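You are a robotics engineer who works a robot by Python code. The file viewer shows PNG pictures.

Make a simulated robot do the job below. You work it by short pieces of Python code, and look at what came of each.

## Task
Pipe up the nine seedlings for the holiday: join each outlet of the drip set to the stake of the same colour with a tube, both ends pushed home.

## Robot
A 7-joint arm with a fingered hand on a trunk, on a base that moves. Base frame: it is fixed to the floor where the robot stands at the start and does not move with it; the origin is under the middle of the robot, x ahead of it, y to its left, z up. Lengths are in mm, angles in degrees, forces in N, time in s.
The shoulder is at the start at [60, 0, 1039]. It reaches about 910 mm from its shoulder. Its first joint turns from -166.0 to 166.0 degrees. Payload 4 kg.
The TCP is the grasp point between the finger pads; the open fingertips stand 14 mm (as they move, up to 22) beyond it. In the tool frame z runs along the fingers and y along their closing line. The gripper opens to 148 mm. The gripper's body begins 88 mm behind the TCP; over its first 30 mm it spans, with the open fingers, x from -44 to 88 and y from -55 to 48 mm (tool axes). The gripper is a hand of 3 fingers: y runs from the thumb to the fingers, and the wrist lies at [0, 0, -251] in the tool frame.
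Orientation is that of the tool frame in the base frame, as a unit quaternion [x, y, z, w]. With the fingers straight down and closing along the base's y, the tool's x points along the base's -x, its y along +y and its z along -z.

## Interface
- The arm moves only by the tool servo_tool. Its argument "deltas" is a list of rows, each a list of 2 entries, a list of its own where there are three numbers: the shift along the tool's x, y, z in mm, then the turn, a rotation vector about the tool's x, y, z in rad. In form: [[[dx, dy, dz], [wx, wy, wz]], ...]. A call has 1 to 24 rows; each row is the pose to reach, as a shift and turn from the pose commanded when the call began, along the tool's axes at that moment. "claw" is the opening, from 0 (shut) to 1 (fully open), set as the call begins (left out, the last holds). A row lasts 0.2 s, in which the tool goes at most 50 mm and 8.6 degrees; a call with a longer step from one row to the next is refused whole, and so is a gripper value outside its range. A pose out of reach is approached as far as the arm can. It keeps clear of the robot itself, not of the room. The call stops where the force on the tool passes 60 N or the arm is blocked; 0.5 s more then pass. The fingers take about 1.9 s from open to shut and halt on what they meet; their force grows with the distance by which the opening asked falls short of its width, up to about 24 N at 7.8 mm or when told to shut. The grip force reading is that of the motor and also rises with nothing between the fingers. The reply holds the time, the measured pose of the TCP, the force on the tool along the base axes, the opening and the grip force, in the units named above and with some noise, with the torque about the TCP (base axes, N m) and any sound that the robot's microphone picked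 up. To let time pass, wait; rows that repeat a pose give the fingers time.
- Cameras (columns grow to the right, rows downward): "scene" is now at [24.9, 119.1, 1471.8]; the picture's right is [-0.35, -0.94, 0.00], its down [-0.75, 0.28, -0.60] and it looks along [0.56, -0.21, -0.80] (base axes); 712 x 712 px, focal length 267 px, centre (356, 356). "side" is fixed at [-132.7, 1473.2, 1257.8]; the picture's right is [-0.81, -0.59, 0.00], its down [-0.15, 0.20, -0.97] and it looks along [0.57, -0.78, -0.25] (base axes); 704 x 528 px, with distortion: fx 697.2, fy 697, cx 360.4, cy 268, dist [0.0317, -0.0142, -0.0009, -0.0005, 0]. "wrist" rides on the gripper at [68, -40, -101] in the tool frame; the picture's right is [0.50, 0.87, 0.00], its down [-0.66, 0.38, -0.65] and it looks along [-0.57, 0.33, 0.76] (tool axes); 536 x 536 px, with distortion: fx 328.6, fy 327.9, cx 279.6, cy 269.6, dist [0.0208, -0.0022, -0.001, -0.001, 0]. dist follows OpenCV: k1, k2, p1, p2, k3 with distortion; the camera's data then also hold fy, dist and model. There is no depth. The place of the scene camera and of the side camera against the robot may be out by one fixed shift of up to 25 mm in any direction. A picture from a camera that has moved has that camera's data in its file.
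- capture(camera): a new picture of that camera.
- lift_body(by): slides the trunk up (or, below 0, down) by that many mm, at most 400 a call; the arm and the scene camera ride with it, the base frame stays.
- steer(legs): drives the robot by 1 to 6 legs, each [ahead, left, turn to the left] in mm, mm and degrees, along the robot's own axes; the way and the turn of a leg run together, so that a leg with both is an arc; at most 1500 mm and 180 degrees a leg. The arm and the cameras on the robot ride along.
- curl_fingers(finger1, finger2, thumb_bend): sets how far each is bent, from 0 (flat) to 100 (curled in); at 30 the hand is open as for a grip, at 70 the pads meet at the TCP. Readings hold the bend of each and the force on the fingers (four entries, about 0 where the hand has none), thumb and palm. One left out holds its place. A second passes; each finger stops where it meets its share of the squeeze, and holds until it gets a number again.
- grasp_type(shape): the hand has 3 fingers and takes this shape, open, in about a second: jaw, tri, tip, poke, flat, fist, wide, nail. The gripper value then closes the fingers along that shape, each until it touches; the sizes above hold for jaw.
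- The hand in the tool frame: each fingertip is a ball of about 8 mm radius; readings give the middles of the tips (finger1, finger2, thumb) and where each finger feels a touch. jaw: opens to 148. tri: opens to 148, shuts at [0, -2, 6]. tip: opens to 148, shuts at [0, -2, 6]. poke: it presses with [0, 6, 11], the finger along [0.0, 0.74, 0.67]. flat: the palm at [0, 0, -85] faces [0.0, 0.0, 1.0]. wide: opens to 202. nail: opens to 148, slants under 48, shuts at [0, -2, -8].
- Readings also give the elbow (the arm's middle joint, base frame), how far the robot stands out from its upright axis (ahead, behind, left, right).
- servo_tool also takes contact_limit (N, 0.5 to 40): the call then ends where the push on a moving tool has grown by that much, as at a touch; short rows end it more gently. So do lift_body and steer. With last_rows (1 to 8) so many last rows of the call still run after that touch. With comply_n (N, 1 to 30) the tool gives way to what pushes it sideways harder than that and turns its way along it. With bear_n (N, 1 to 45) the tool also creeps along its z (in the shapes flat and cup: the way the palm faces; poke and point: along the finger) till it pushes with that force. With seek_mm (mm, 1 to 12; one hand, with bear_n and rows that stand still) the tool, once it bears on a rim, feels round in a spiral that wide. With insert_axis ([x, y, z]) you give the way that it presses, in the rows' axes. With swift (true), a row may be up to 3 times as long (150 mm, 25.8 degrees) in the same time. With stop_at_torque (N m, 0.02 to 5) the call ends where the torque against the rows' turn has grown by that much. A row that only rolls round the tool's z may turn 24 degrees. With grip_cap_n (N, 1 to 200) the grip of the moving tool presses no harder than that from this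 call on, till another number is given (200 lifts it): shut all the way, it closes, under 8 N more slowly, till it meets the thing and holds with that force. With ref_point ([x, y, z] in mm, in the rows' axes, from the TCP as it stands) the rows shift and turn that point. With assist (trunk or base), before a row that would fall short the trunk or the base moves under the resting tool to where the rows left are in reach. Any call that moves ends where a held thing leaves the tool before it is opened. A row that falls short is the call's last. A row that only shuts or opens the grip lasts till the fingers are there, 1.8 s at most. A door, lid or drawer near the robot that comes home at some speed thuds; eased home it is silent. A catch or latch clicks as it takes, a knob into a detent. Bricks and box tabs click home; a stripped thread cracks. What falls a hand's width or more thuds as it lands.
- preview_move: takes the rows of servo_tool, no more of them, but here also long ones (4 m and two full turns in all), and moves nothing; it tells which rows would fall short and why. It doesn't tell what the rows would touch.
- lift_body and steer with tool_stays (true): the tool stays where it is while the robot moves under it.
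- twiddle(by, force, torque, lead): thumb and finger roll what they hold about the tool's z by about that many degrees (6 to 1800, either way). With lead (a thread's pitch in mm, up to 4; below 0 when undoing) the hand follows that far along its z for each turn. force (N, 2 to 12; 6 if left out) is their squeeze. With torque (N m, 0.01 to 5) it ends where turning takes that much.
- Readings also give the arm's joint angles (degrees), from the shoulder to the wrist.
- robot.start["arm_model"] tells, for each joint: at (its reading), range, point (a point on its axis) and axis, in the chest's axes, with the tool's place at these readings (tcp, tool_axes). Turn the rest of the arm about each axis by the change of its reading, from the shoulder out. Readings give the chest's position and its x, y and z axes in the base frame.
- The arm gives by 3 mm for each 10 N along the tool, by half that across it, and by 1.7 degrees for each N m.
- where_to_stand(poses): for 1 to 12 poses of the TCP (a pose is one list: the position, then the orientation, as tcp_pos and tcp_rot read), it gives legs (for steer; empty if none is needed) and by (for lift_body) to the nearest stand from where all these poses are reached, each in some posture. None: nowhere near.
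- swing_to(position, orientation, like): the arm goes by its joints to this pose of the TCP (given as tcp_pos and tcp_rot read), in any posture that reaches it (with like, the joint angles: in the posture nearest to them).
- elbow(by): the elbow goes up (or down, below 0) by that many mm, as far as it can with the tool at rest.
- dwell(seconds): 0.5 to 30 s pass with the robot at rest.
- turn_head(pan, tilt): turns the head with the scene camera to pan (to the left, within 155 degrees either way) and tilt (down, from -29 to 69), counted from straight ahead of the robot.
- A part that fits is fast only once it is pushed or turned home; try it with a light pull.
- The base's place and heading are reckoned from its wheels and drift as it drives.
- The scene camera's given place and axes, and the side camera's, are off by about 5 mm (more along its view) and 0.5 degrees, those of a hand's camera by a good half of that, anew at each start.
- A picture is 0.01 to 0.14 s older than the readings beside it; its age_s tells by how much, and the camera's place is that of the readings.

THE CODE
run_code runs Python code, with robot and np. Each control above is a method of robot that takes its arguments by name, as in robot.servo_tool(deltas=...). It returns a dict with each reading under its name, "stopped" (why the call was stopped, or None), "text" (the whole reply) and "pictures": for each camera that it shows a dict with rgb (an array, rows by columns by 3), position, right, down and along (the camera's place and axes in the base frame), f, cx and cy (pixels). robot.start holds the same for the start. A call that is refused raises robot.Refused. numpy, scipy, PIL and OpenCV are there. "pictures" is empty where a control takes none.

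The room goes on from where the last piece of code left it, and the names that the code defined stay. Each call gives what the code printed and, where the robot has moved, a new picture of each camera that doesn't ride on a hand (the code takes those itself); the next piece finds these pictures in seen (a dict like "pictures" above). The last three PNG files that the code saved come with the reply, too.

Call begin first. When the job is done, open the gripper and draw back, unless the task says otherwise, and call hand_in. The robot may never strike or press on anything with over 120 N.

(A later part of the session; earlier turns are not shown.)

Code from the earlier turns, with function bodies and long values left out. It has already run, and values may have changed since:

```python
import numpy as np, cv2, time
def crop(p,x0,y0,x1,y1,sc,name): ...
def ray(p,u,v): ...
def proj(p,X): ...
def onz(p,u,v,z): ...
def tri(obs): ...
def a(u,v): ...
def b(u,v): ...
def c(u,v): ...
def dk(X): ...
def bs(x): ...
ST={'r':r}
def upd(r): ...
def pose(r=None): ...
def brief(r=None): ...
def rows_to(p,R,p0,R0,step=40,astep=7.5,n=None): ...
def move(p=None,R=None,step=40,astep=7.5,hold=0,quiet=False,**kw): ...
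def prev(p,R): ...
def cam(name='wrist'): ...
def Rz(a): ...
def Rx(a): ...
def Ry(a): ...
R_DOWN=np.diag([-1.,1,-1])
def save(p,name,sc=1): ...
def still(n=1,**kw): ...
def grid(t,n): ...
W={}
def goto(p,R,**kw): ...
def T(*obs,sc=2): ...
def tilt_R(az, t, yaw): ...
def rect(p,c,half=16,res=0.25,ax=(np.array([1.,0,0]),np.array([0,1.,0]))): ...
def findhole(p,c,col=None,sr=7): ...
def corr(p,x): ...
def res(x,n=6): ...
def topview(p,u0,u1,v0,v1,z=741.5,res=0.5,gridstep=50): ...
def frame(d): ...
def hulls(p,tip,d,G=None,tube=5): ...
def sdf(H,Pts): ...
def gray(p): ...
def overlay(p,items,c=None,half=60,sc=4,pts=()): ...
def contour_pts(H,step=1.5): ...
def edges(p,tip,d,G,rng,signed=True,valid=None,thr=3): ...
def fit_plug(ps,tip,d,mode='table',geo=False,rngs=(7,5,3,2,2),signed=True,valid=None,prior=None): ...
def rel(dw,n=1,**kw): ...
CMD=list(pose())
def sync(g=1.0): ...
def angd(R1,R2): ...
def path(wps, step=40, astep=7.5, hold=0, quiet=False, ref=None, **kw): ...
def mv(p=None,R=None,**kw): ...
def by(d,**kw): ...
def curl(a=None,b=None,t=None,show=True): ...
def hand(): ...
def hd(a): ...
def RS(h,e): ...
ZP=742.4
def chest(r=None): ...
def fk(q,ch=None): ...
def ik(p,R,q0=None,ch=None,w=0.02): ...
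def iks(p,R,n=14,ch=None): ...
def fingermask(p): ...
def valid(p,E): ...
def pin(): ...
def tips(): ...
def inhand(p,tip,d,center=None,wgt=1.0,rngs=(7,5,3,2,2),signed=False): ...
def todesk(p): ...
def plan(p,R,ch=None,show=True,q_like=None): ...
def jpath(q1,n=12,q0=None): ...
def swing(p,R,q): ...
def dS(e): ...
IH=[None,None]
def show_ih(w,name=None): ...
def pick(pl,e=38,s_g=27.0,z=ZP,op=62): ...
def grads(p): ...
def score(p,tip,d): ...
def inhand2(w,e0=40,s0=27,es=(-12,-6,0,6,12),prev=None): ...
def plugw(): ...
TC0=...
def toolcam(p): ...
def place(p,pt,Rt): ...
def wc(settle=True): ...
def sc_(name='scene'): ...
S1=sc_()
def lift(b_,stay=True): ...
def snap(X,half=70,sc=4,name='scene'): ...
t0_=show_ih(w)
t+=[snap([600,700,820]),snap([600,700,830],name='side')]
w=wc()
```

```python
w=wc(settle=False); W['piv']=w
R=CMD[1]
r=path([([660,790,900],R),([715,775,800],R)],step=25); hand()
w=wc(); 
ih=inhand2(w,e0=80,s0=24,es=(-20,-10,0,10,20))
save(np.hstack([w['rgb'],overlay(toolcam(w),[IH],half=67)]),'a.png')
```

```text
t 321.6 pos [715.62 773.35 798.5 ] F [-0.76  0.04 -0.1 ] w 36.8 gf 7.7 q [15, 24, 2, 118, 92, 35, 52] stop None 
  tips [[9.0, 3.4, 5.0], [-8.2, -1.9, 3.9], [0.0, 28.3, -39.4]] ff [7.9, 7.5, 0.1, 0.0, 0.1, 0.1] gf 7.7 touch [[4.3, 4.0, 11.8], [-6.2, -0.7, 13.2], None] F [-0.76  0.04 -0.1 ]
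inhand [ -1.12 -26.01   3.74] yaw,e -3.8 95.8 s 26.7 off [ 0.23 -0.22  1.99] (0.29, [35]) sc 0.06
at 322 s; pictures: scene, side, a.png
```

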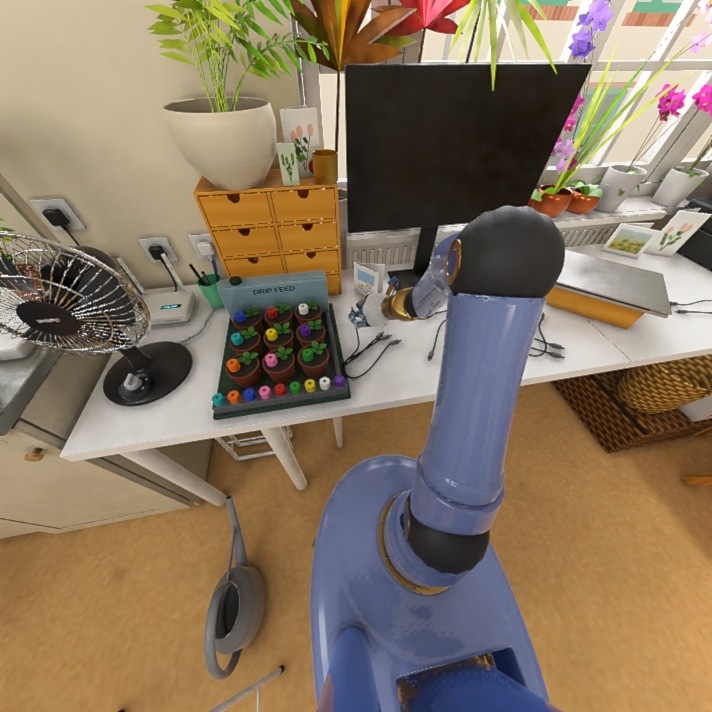

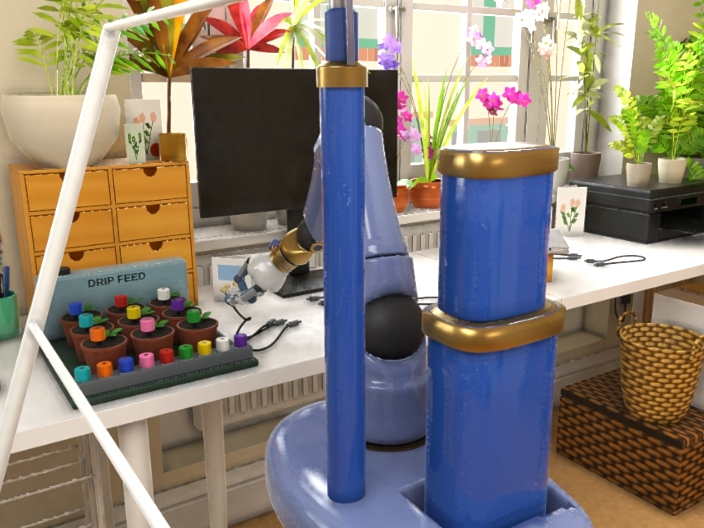

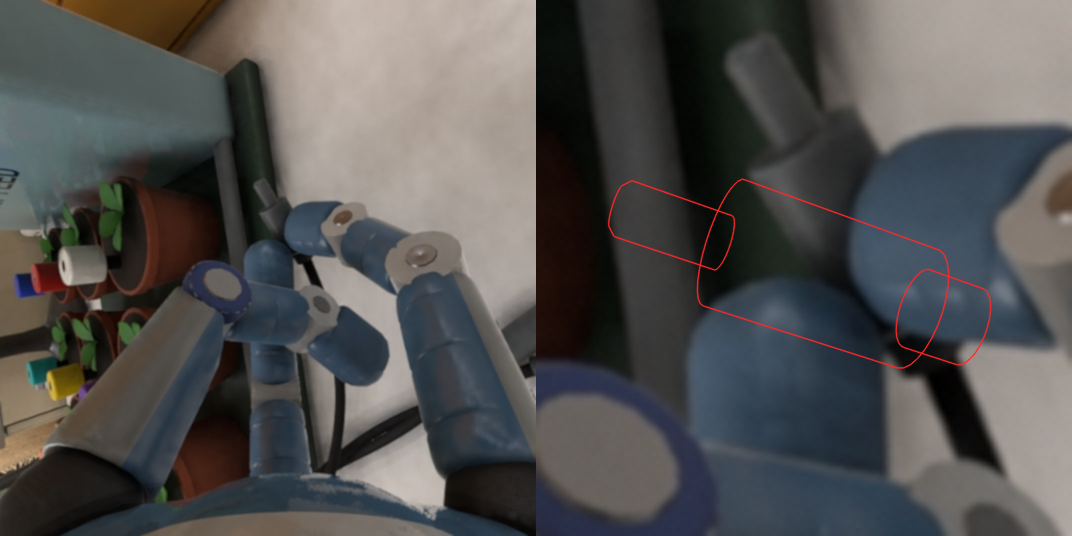

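```python
r=mv([735,765,766],R,step=10); hand()
r=by([0,0,-14],step=1.5,contact_limit=1.5); print(pin()); hand()
curl(60,60); upd(robot.dwell(seconds=0.5))
r=by([0,0,130],step=20)
curl(45,45,30,show=False)
r=mv([620,700,930.],tilt_R(0,20,30)); r=mv([620,700,930.],tilt_R(0,20,-30),claw=1.0)
W['t1']=wc(); save(topview(W['t1'],450,850,480,880),'a.png'); save(W['t1']['rgb'][60:330,130:400],'b.png',3.5)
```

```text
t 323.4 pos [735.26 765.29 766.9 ] F [0.25 0.2  0.1 ] w 37.0 gf 8.0 q [15, 30, 2, 115, 96, 36, 47] stop None 
  tips [[8.6, 2.9, 5.5], [-8.2, -1.9, 3.9], [0.0, 28.2, -40.0]] ff [7.8, 7.6, 0.1, 0.0, 0.0, 0.1] gf 8.0 touch [[4.5, 4.9, 10.9], [-5.6, -0.4, 12.9], None] F [0.25 0.2  0.1 ]
t 326.6 pos [735.62 765.74 752.5 ] F [0.07 0.67 0.3 ] w 36.6 gf 0.0 q [15, 32, 2, 115, 98, 36, 44] stop stopped in row 10: the held thing left the tool; the commanded pose is now the measured one 
[735.36 765.57 742.34]
  tips [[4.3, 1.3, 3.3], [-5.3, -3.1, 1.9], [0.0, 27.9, -41.4]] ff [0.0, 0.0, 0.0, 0.1, 0.0, 0.1] gf 0.0 touch None F [0.07 0.67 0.3 ]
  tips [[26.6, 13.0, 6.1], [-26.7, 14.2, 6.1], [-0.7, 27.8, -39.5]] ff [6.6, 5.2, 0.0, 0.1, 0.0, 0.0] gf 6.0 touch [[27.6, 19.8, 11.9], [-29.9, 21.5, 10.2], None] F [ 1.3   1.66 12.7 ]
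t 329.5 pos [734.25 766.83 779.6 ] F [-0.14  1.23  0.  ] w 37.7 gf 0.0 q [15, 28, 2, 114, 93, 36, 50] stop stopped in row 3: the held thing left the tool; the commanded pose is now the measured one 
OFF [ 22.66  10.47 -27.8 ] 23.183254346477984 head pan, tilt: [-10.1, 50.0]
t 334.8 pos [642.66 710.47 902.2 ] F [-0.46  0.36  0.5 ] w 105.7 gf 0.2 q [-38, 71, -111, 77, 68, 115, 173] stop off 
['out of reach, approached as far as the arm can: row 14 (row 14: joint 6, 7 at its end (1 is at the shoulder); short by 14.0 mm and 9.0 degrees)']
OFF [ 21.38  10.74 -28.7 ] 78.64582358960776 head pan, tilt: [-10.1, 50.0]
t 335.4 pos [641.38 710.74 901.3 ] F [0.65 0.56 1.1 ] w 137.4 gf 0.2 q [-38, 71, -111, 78, 68, 115, 172] stop off 
['out of reach, approached as far as the arm can: row 1 (row 1: joint 6, 7 at its end (1 is at the shoulder); short by 3.0 mm and 7.0 degrees)']
at 336 s; pictures: scene, side, a.png, b.png
```

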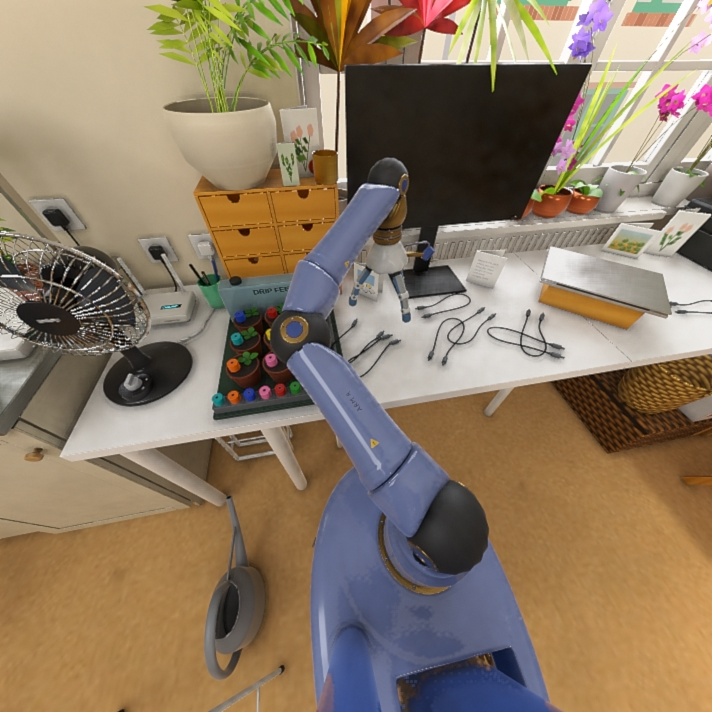

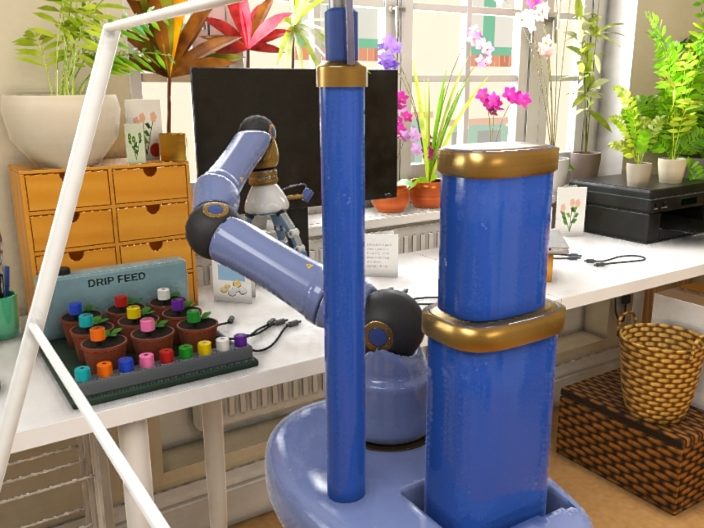

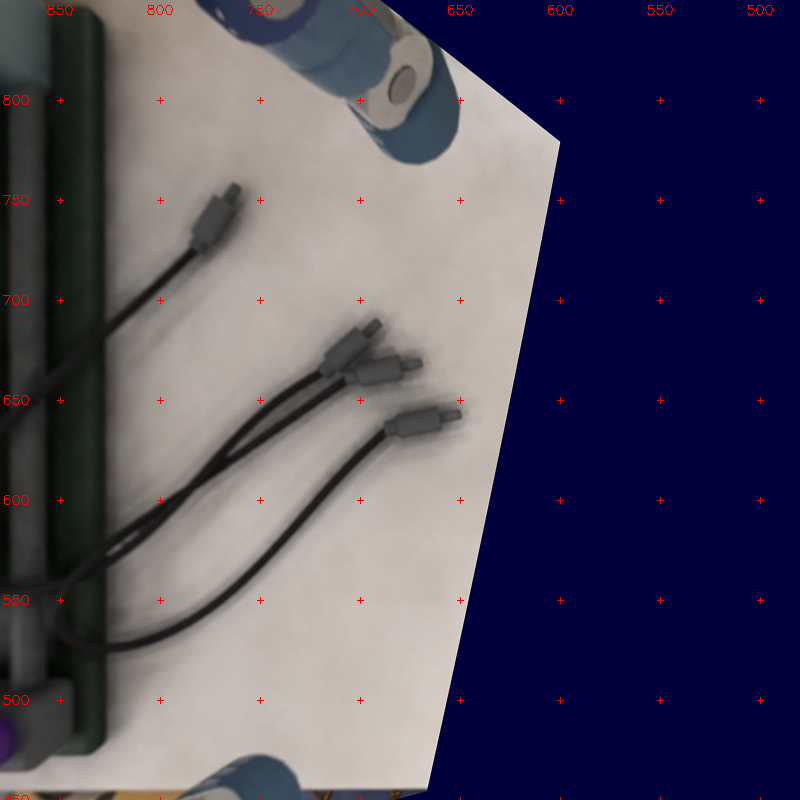

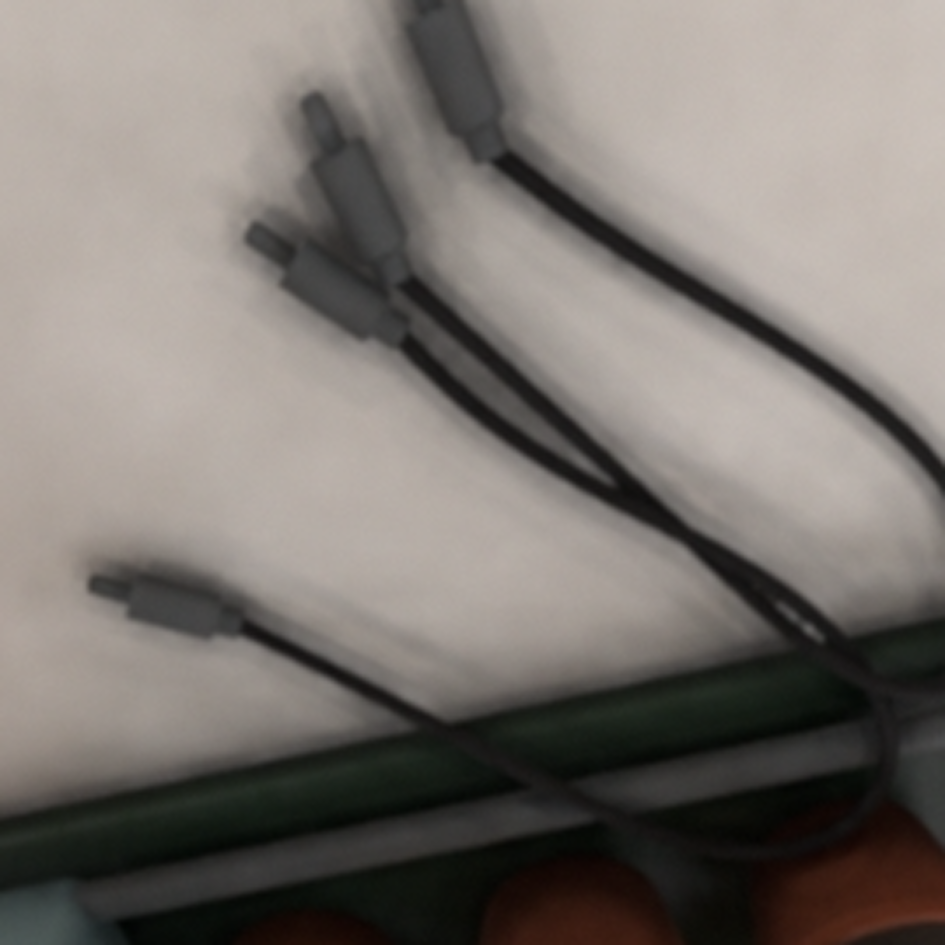

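```python
r=upd(robot.lift_body(by=150)); sync(); brief()
def clear(o):
    bad=[]
    for p,R_,pts in o:
        Wr=pts[5];E=pts[3]
        S_=[(p,45),(p-R_[:,2]*90,60),(p+R_@TC0['position'],25),(Wr,60),((Wr+E)/2,60),(E,70)]
        for X,rad in S_:
            if X[0]>453-rad and X[2]<736+rad and X[2]>690-rad: bad.append('desk')
            if X[0]>470-rad and 825-rad<X[1]<1170+rad and 690<X[2]<880+rad: bad.append('set')
            if X[0]>870-rad: bad.append('back')
            if np.linalg.norm(X-[659,1378,1003])<170+rad: bad.append('fan')
            if X[0]>500-rad and -260-rad<X[1]<150+rad and X[2]<850+rad: bad.append('laptop')
    return set(bad)
def go(p,R,force=False):
    p=np.array(p,float); q=plan(p,R); o=jpath(q,16); b_=clear(o[2:-2])
    if b_ and not force: print('NOT CLEAR',b_); return None
    try: return swing(p,R,q)
    except robot.Refused as e: print('refused',e)
r=go([560,700,1000],Rz(-30)@R_DOWN)
```

```text
t 338.5 pos [ 641.49  712.17 1051.1 ] F [ 0.08  0.35 -0.9 ] w 147.4 gf 0.0 q [-38, 72, -112, 77, 69, 115, 172] stop None 
plan [  7   9   0 108   0  63 -67] err 0.0 elbow [ 257.81  739.57 1364.73]
 tcp [541. 624. 945.] [ 641.  711. 1051.]  wrist [ 560.  560. 1177.] [ 663.  726. 1301.]  elbow [ 258.  738. 1158.] [ 442.  914. 1365.]
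t 342.7 pos [560.01 699.47 999.  ] F [-1.11  0.12  1.1 ] w 147.4 gf 0.1 q [7, 10, 0, 108, 0, 63, -68] stop None
at 343 s; pictures: scene, side
```

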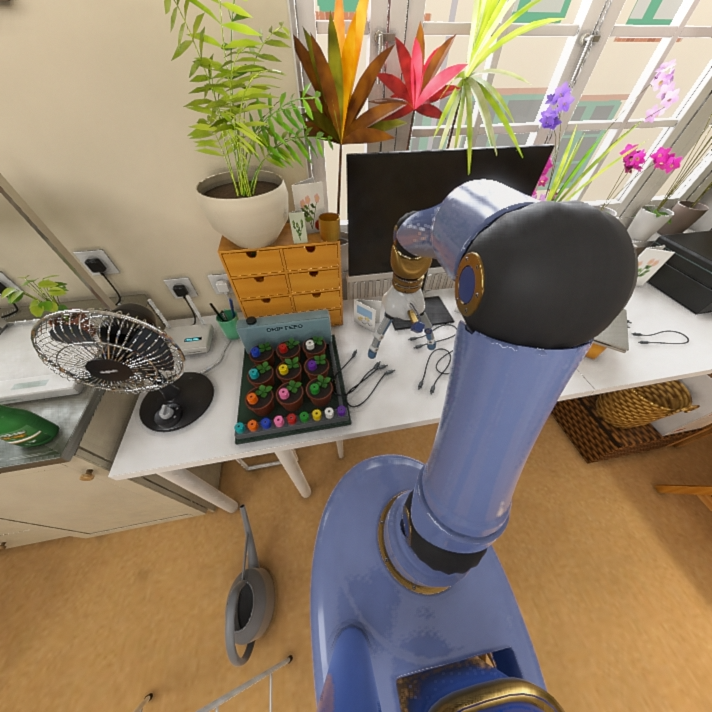

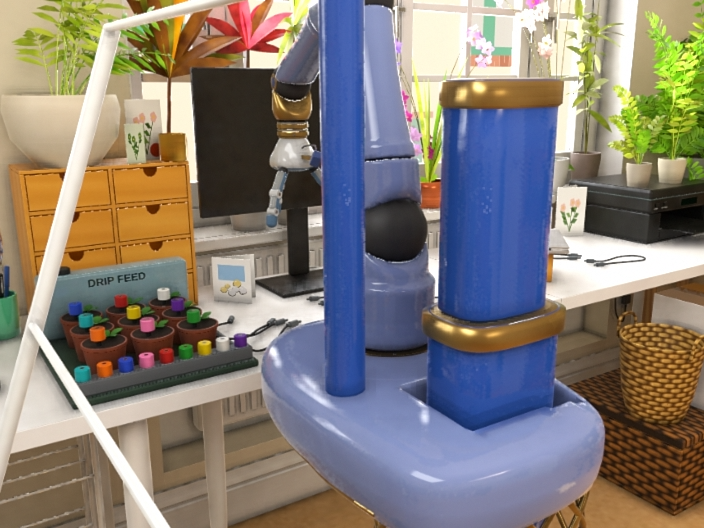

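```python
r=mv([590,740,850.],Rz(10)@R_DOWN); W['a']=wc()
r=mv([600,770,870.],tilt_R(0,20,-30)); W['b']=wc()
save(np.hstack([W['a']['rgb'][60:400,100:440],W['b']['rgb'][60:400,100:440]]),'b.png',2.3)
save(topview(W['b'],480,780,620,920,res=0.4),'a.png')
```

```text
t 344.4 pos [590.61 738.81 848.4 ] F [ 0.41  0.05 -0.4 ] w 147.4 gf 0.1 q [7, 27, 7, 112, -5, 40, -98] stop None 
t 346.4 pos [599.17 770.59 868.5 ] F [-0.47 -0.17 -0.4 ] w 147.4 gf 0.1 q [-3, 39, -1, 89, 1, 72, -58] stop None
at 347 s; pictures: scene, side, b.png, a.png
```

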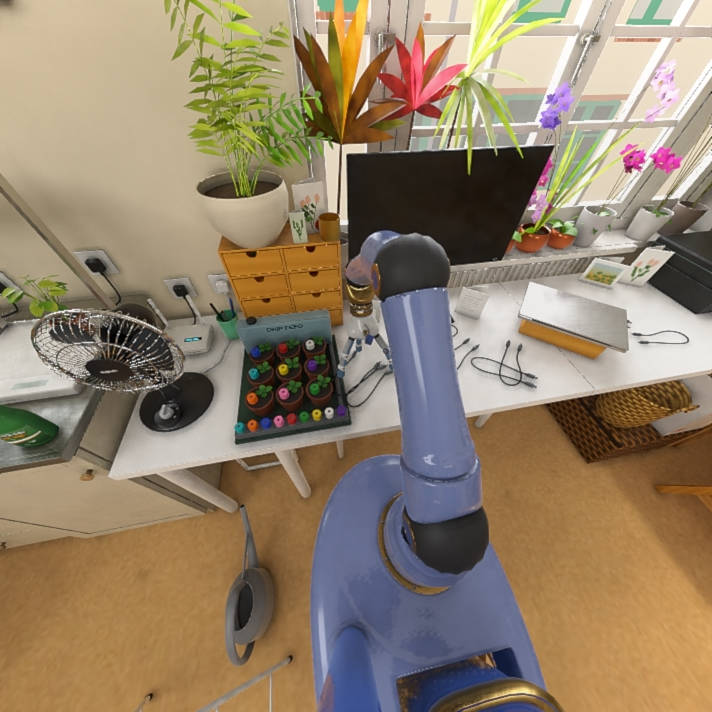

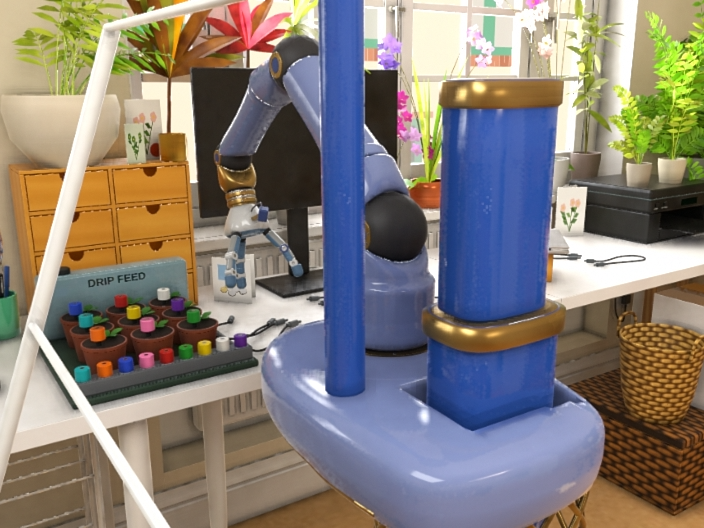

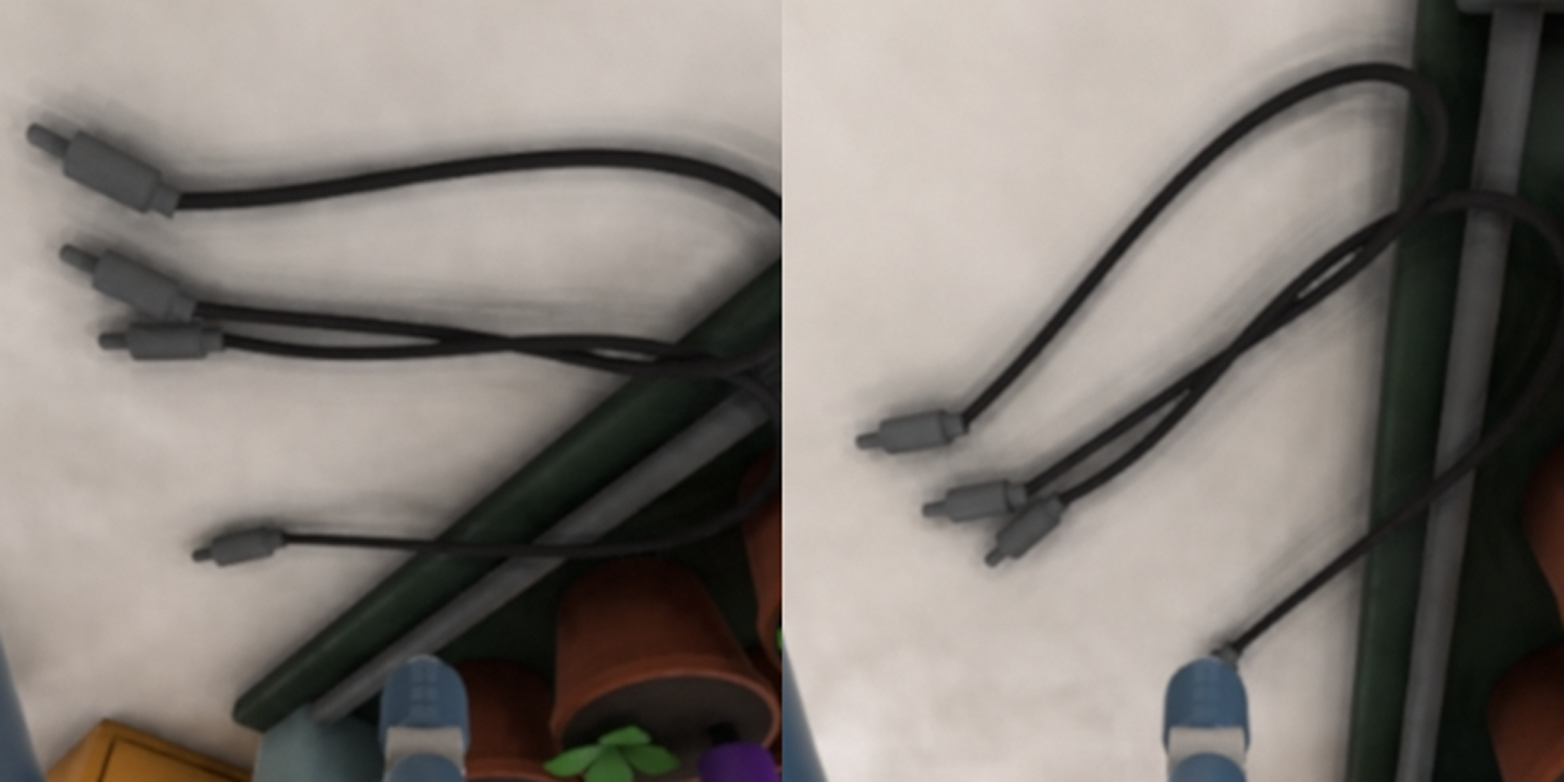

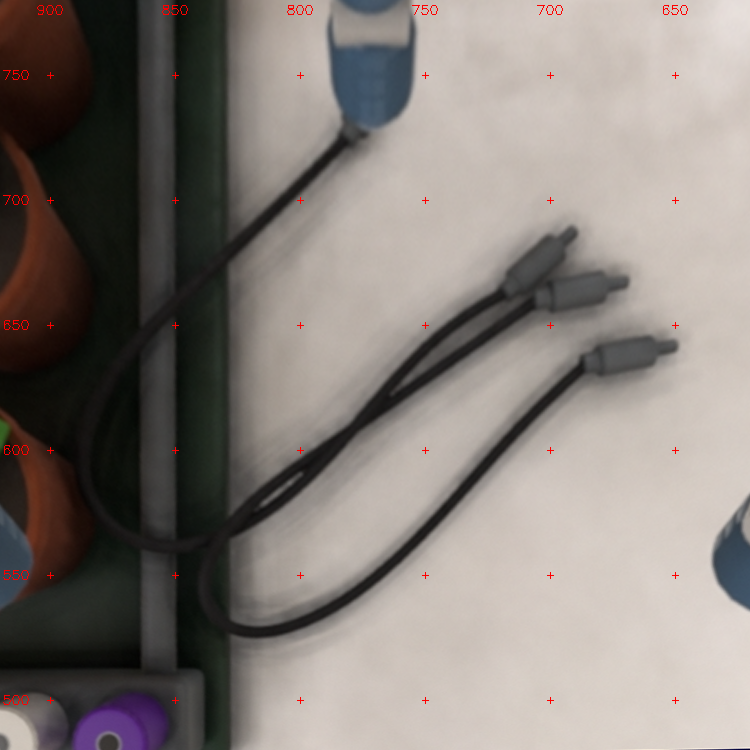

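```python
def RV(yaw): return Rz(yaw)@R_DOWN
def yaw_now():
    R_=CMD[1]; return float(np.degrees(np.arctan2(R_[1,1],R_[0,1]))-90)
YAW=[-30.]
def mvy(p,yaw,**kw):
    # vertical hand, yaw unwrapped
    p=CMD[0] if p is None else np.array(p,float)
    y0=YAW[0]; y0=y0+((yaw_now()-y0+180)%360-180); n=max(1,int(np.ceil(abs(yaw-y0)/60))); p0=CMD[0].copy()
    YAW[0]=yaw
    return path([(p0+(p-p0)*(i/n),RV(y0+(yaw-y0)*i/n)) for i in range(1,n+1)],**kw)
pa=fit_plug([W['a'],W['b']],[688,690,ZP],hd(-48)); pb=fit_plug([W['a'],W['b']],[668,669,ZP],hd(-80)); pc=fit_plug([W['a'],W['b']],[642,649,ZP],hd(-80)); print(pa,pb,pc,sep='\n')
r=mvy([690,668,800],-30,claw=0.02)
r=mv([691,668,755],step=15,quiet=True); r=mv([691,668,748],step=1,contact_limit=2); r=by([0,0,1.5],quiet=True)
W['c']=wc()
r=path([([684,680,CMD[0][2]],None),([676,678,CMD[0][2]],None)],step=4,contact_limit=4)
r=by([0,0,50],step=20,quiet=True); r=mvy([650,700,830],-30,claw=0.7)
W['a']=wc(); save(np.hstack([topview(W['c'],600,750,620,770,res=0.3),topview(W['a'],600,750,620,770,res=0.3)]),'a.png')
```

```text
(array([688.92, 690.15, 742.4 ]), array([ 0.68, -0.73,  0.  ]), array([10.8 , 32.3 , 38.6 ,  2.75,  6.4 ,  4.2 ]), (0.43, [72, 57]))
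(array([668.78, 669.06, 742.4 ]), array([ 0.25, -0.97,  0.  ]), array([10.8 , 32.3 , 38.6 ,  2.75,  6.4 ,  4.2 ]), (0.33, [75, 59]))
(array([643.06, 649.43, 742.4 ]), array([ 0.21, -0.98,  0.  ]), array([10.8 , 32.3 , 38.6 ,  2.75,  6.4 ,  4.2 ]), (0.26, [107, 68]))
t 348.2 pos [688.77 667.66 801.7 ] F [ 0.15 -0.69 -0.6 ] w 120.5 gf 0.1 q [8, 46, -1, 87, 1, 47, -70] stop None 
t 351.4 pos [691.2  668.88 760.5 ] F [-0.51  0.24  3.8 ] w 41.3 gf 0.1 q [9, 51, 0, 86, 2, 43, -71] stop stopped in row 3: the force on the tool changed by as much as was asked; the commanded pose now lies on the row's line, as far along as the tool got 
t 355.3 pos [678.14 678.75 761.8 ] F [-0.5  -0.08  1.1 ] w 2.6 gf 0.0 q [7, 49, -1, 91, 1, 41, -69] stop None 
t 357.1 pos [649.08 698.35 828.3 ] F [0.32 0.01 0.4 ] w 33.1 gf 0.0 q [5, 37, -1, 99, 0, 44, -66] stop None
at 358 s; pictures: scene, side, a.png
```

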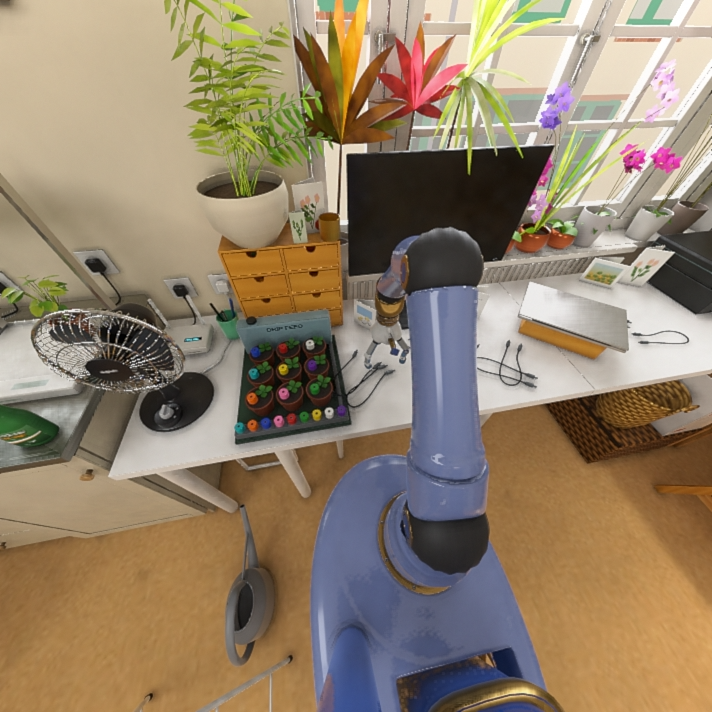

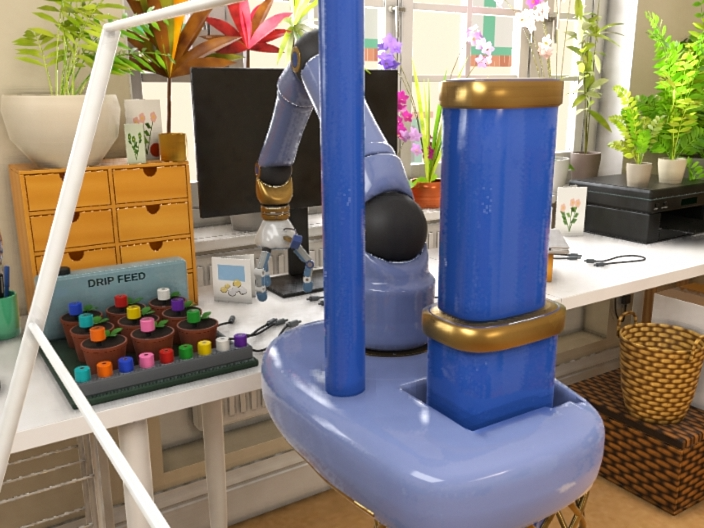

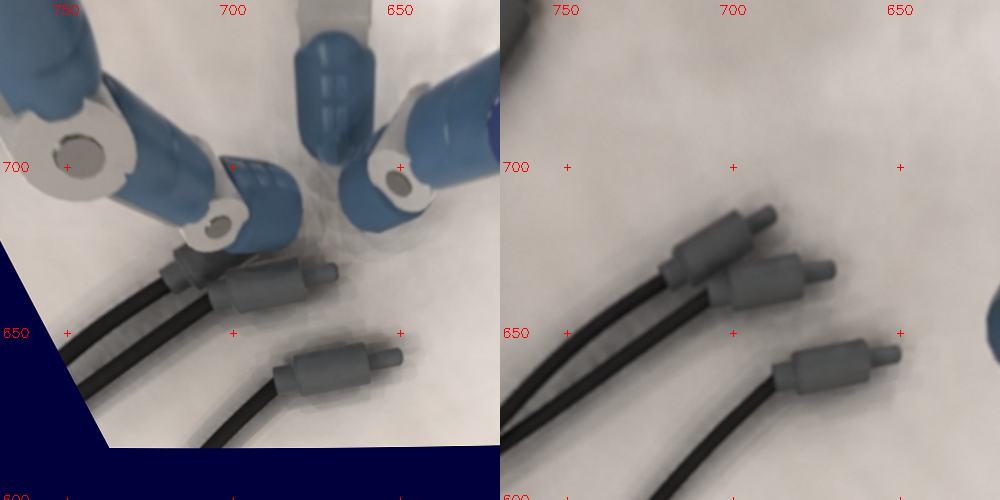

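```python
def claw(c_,**kw):
    r=upd(robot.servo_tool(deltas=[[[0,0,0],[0,0,0]]],claw=c_,**kw)); r=upd(robot.dwell(seconds=0.5)); return r
claw(0.02)
r=mvy([686,665,790],-30,quiet=True)
r=mv([686,665,757],step=15,quiet=True); r=mv([686,665,747],step=1,contact_limit=2); r=by([0,0,2],quiet=True)
r=mv([688,698,CMD[0][2]],step=4,contact_limit=4)
r=by([0,0,50],step=20,quiet=True); r=mvy([640,700,830],-30,claw=0.7); claw(0.7)
W['a']=wc(); save(topview(W['a'],560,780,620,840,res=0.35),'a.png')
```

```text
t 366.4 pos [687.28 665.93 751.5 ] F [ 0.3  -0.53  0.7 ] w 2.7 gf 0.1 q [8, 52, 0, 87, 0, 41, -69] stop stopped in row 9: the force on the tool changed by as much as was asked; the commanded pose now lies on the row's line, as far along as the tool got 
t 369.1 pos [689.73 698.64 753.2 ] F [0.36 0.46 0.6 ] w 2.5 gf 0.1 q [5, 51, 0, 88, 0, 41, -66] stop None 
t 371.6 pos [641.42 699.45 828.5 ] F [-0.11 -0.57  0.3 ] w 52.2 gf 0.0 q [6, 36, 0, 101, 0, 43, -66] stop None
at 374 s; pictures: scene, side, a.png
```

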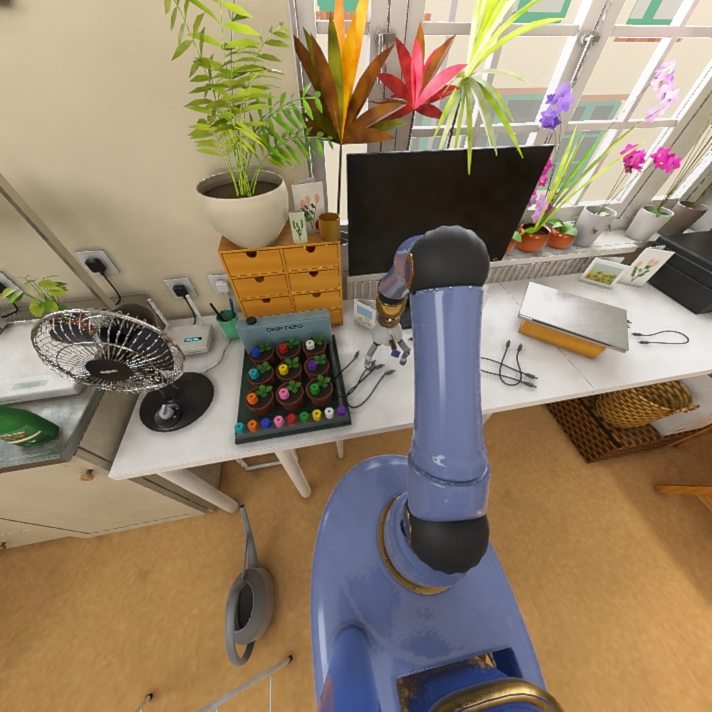

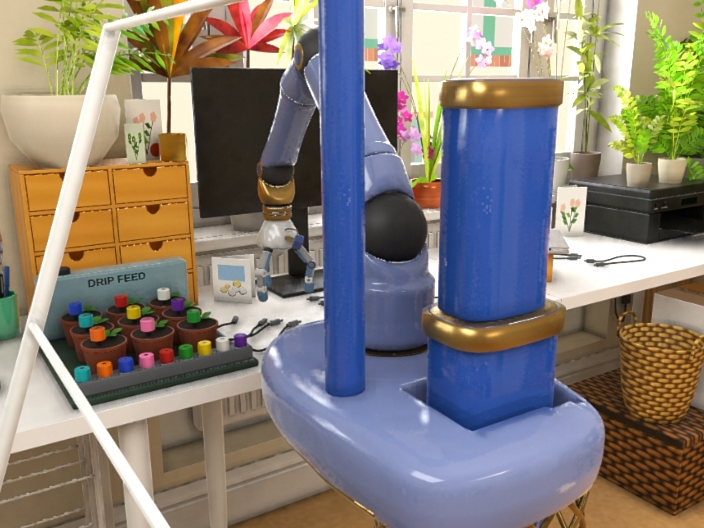

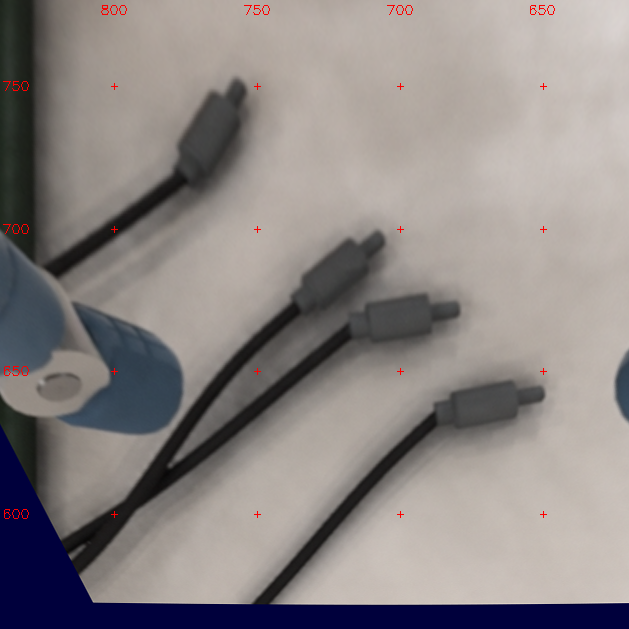

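```python
GC=np.array([0,-8.7,6.])
def yawC(d,side):
    # thumb on the left (side=+1) or right (-1) of the plug's heading
    h=np.degrees(np.arctan2(d[1],d[0])); y=h+90*side+90
    return (y+55+180)%360-180-55
def pickC(pl,side,s_g=21.5,th=62,z=ZP,clr=2.5,refit=True):
    yaw=yawC(pl[1],side); R=RV(yaw); g=pl[0]-s_g*pl[1]; g[2]=z
    ref=GC+[0,-clr,0]
    r=mvy(g+[0,0,50]-R@ref,yaw,quiet=True)
    if r['stopped']: return None
    curl(70,70,45,show=False)
    r=mv(g+[0,0,18],R,ref=ref,step=16,quiet=True)
    w=wc(); p2=pl
    if refit:
        p2=fit_plug([w],pl[0],pl[1],valid=valid,rngs=(8,6,4,2,2)); print('refit',p2[0]-pl[0],np.degrees(np.cross(pl[1],p2[1])[2]).round(1),p2[3])
        if p2[3][1][0]<25 or p2[3][0]>0.5 or np.linalg.norm(p2[0]-pl[0])>5: print('refit not used'); p2=pl
    t=[overlay(w,[p2[:2]],half=55,sc=3)]
    yaw=yaw+np.degrees(np.cross(pl[1],p2[1])[2]); R=RV(yaw); YAW[0]=yaw; g=p2[0]-s_g*p2[1]; g[2]=z
    curl(t=th,show=False); upd(robot.dwell(seconds=0.5))
    r=mv(g+[0,0,9],R,ref=ref,step=6,quiet=True)
    r=mv(g+[0,0,-2],R,ref=ref,step=0.9,contact_limit=2.0,quiet=True); z1=pose()[0][2]-6
    if z1>g[2]+5: print('touch too high',z1); hand(); t.append(overlay(wc(),[p2[:2]],half=55,sc=3)); save(np.hstack(t),'p.png'); by([0,0,30]); return None
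    r=by(R@[0,-clr,0]+[0,0,0.3],quiet=True)
    curl(t=70,show=False); curl(72,72,78); upd(robot.dwell(seconds=0.5))
    r=by([0,0,12],step=4,quiet=True); w=wc(); hand()
    t.append(overlay(w,[],c=np.array([285,235]),half=55,sc=3)); save(np.hstack(t),'p.png')
    return min(ST['r']['finger forces'][4],sum(ST['r']['finger forces'][:2]))>1.5
pb=fit_plug([W['a']],[672,679,ZP],hd(-80)); print(pb, yawC(pb[1],1),yawC(pb[1],-1))
print(pickC(pb,+1,s_g=20,th=63))
```

```text
(array([671.54, 679.59, 742.4 ]), array([ 0.17, -0.99,  0.  ]), array([10.8 , 32.3 , 38.6 ,  2.75,  6.4 ,  4.2 ]), (0.16, [93])) 99.6609093201273 -80.3390906798727
refit [ 1.61 -1.12  0.  ] 0.1 (0.26, [105])
t 386.1 pos [657.76 694.54 751.  ] F [-0.19 -0.07  2.9 ] w 10.2 gf 3.0 q [31, 53, 36, 96, -42, 44, -165] stop stopped in row 11: the force on the tool changed by as much as was asked; the commanded pose now lies on the row's line, as far along as the tool got 
t 387.0 pos [660.7  697.23 752.3 ] F [0.96 0.57 2.2 ] w 10.5 gf 2.6 q [31, 54, 36, 96, -42, 45, -165] stop stopped in row 1: the held thing left the tool; the commanded pose is now the measured one 
  tips [[7.3, 9.9, 6.3], [-6.6, 9.4, 5.7], [-0.2, -10.8, 5.4]] ff [10.9, 10.7, 0.0, 0.0, 20.5, 0.0] gf 21.7 touch [[6.0, 5.1, 8.2], [-5.4, 4.7, 8.0], [0.2, -6.5, 7.4]] F [0.  0.  2.6]
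  tips [[6.7, 8.4, 6.2], [-6.6, 9.4, 5.7], [-0.2, -10.8, 5.4]] ff [10.0, 11.0, 0.0, 0.0, 19.4, 0.1] gf 20.3 touch [[6.4, 5.4, 7.6], [-5.8, 5.1, 8.6], [-0.3, -7.0, 8.2]] F [ 0.35 -0.08 -0.5 ]
True
at 393 s; pictures: scene, side, p.png
```

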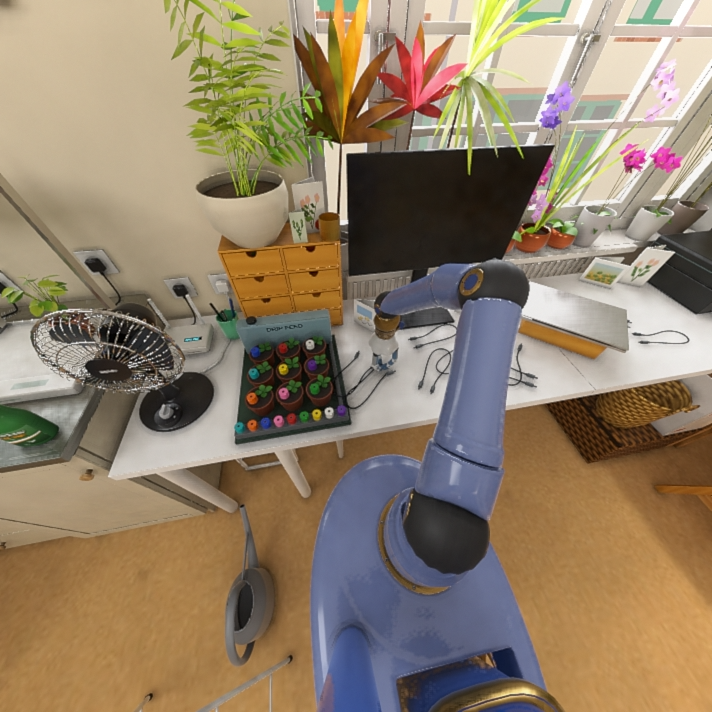

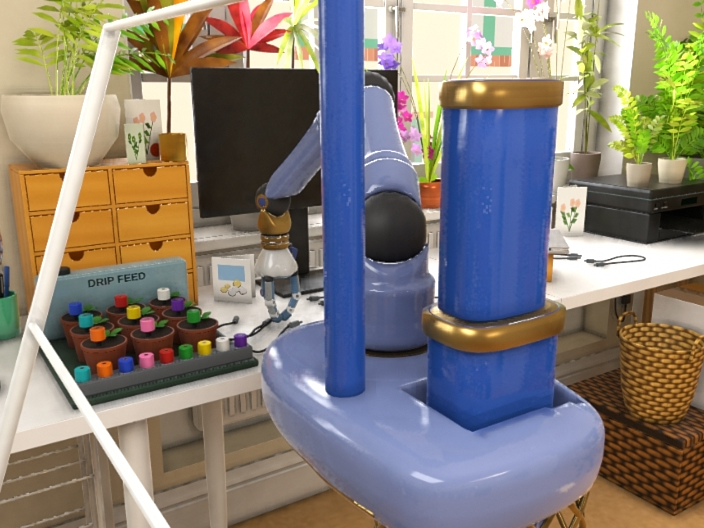

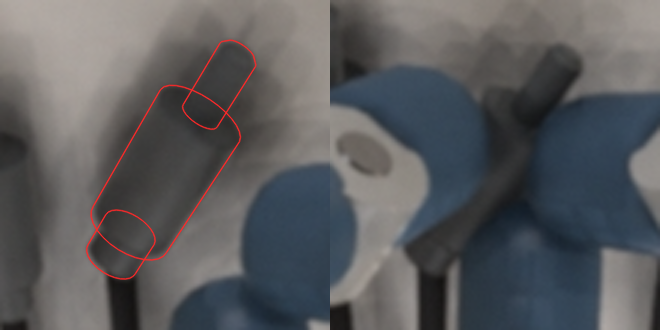

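```python
curl(70,70,72)
r=upd(robot.turn_head(pan=-5,tilt=50))
y=YAW[0]
r=mvy(CMD[0]+[5,10,45],y,step=10,quiet=True)
t=[snap([650,740,760],half=50,sc=5),snap([650,740,760],half=50,sc=5,name='side')]
r=mvy([720,760,830],y-20,step=10); hand(); upd(robot.dwell(seconds=0.5))
t+=[snap([650,740,760],half=50,sc=5),snap([650,740,760],half=50,sc=5,name='side')]
save(grid(t,2),'a.png')
```

```text
tips [[8.5, 5.4, 7.3], [-8.6, 5.2, 7.2], [-0.3, -6.5, 4.9]] ff [0.1, 0.0, 0.0, 0.0, 0.0, 0.1] gf 0.1 touch None F [ 0.8  -0.13 -0.5 ]
t 398.0 pos [721.16 761.01 829.9 ] F [0.15 0.16 0.3 ] w 0.0 gf 0.0 q [20, 52, 36, 79, -33, 59, -148] stop None 
  tips [[8.5, 5.4, 7.3], [-8.6, 5.2, 7.2], [-0.1, -5.1, 4.6]] ff [0.1, 0.0, 0.0, 0.0, 0.0, 0.0] gf 0.0 touch None F [0.15 0.16 0.3 ]
at 399 s; pictures: scene, side, a.png
```

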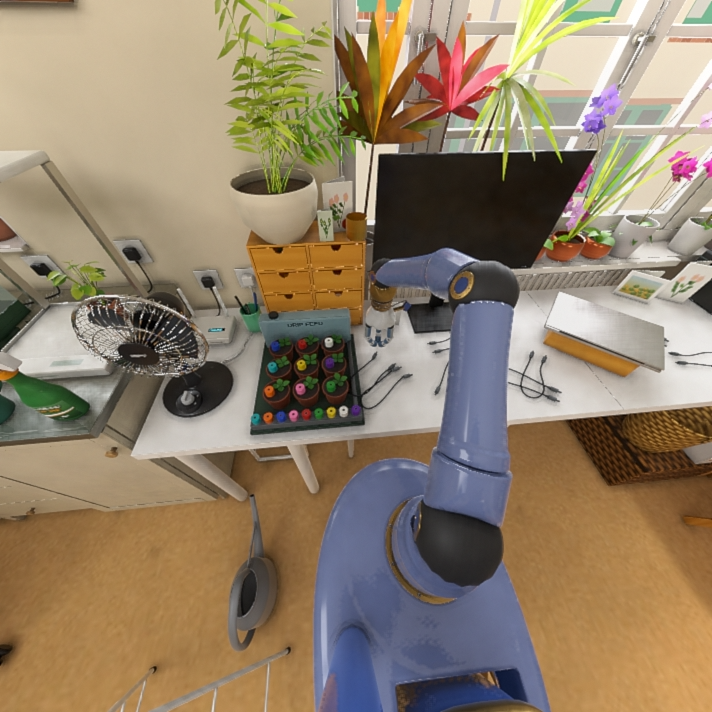

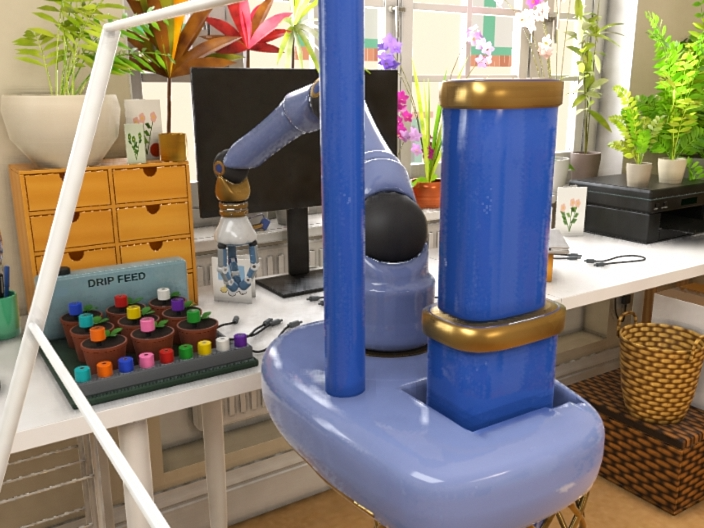

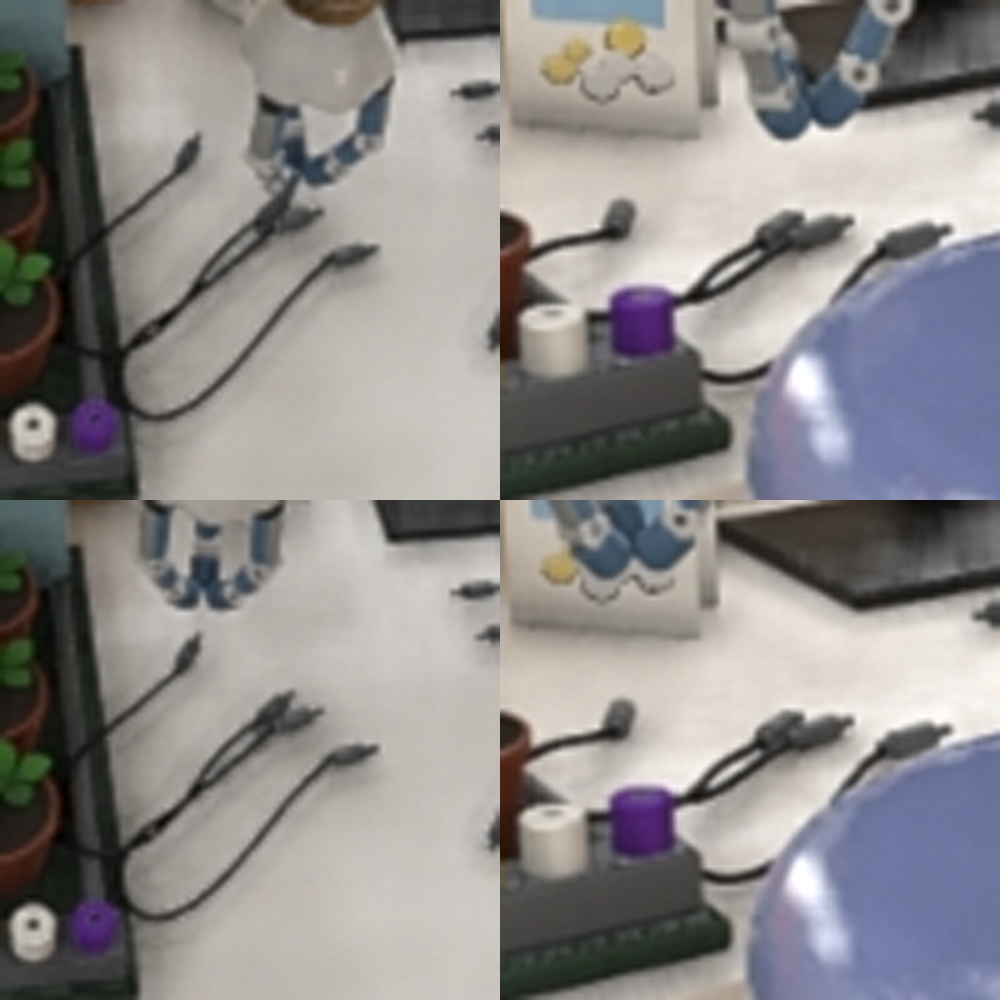

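```python
r=mvy([640,700,830],-30,claw=0.7,quiet=True); claw(0.7)
W['a']=wc(); save(topview(W['a'],560,780,620,840,res=0.35),'a.png')
```

```text
at 403 s; pictures: scene, side, a.png
```

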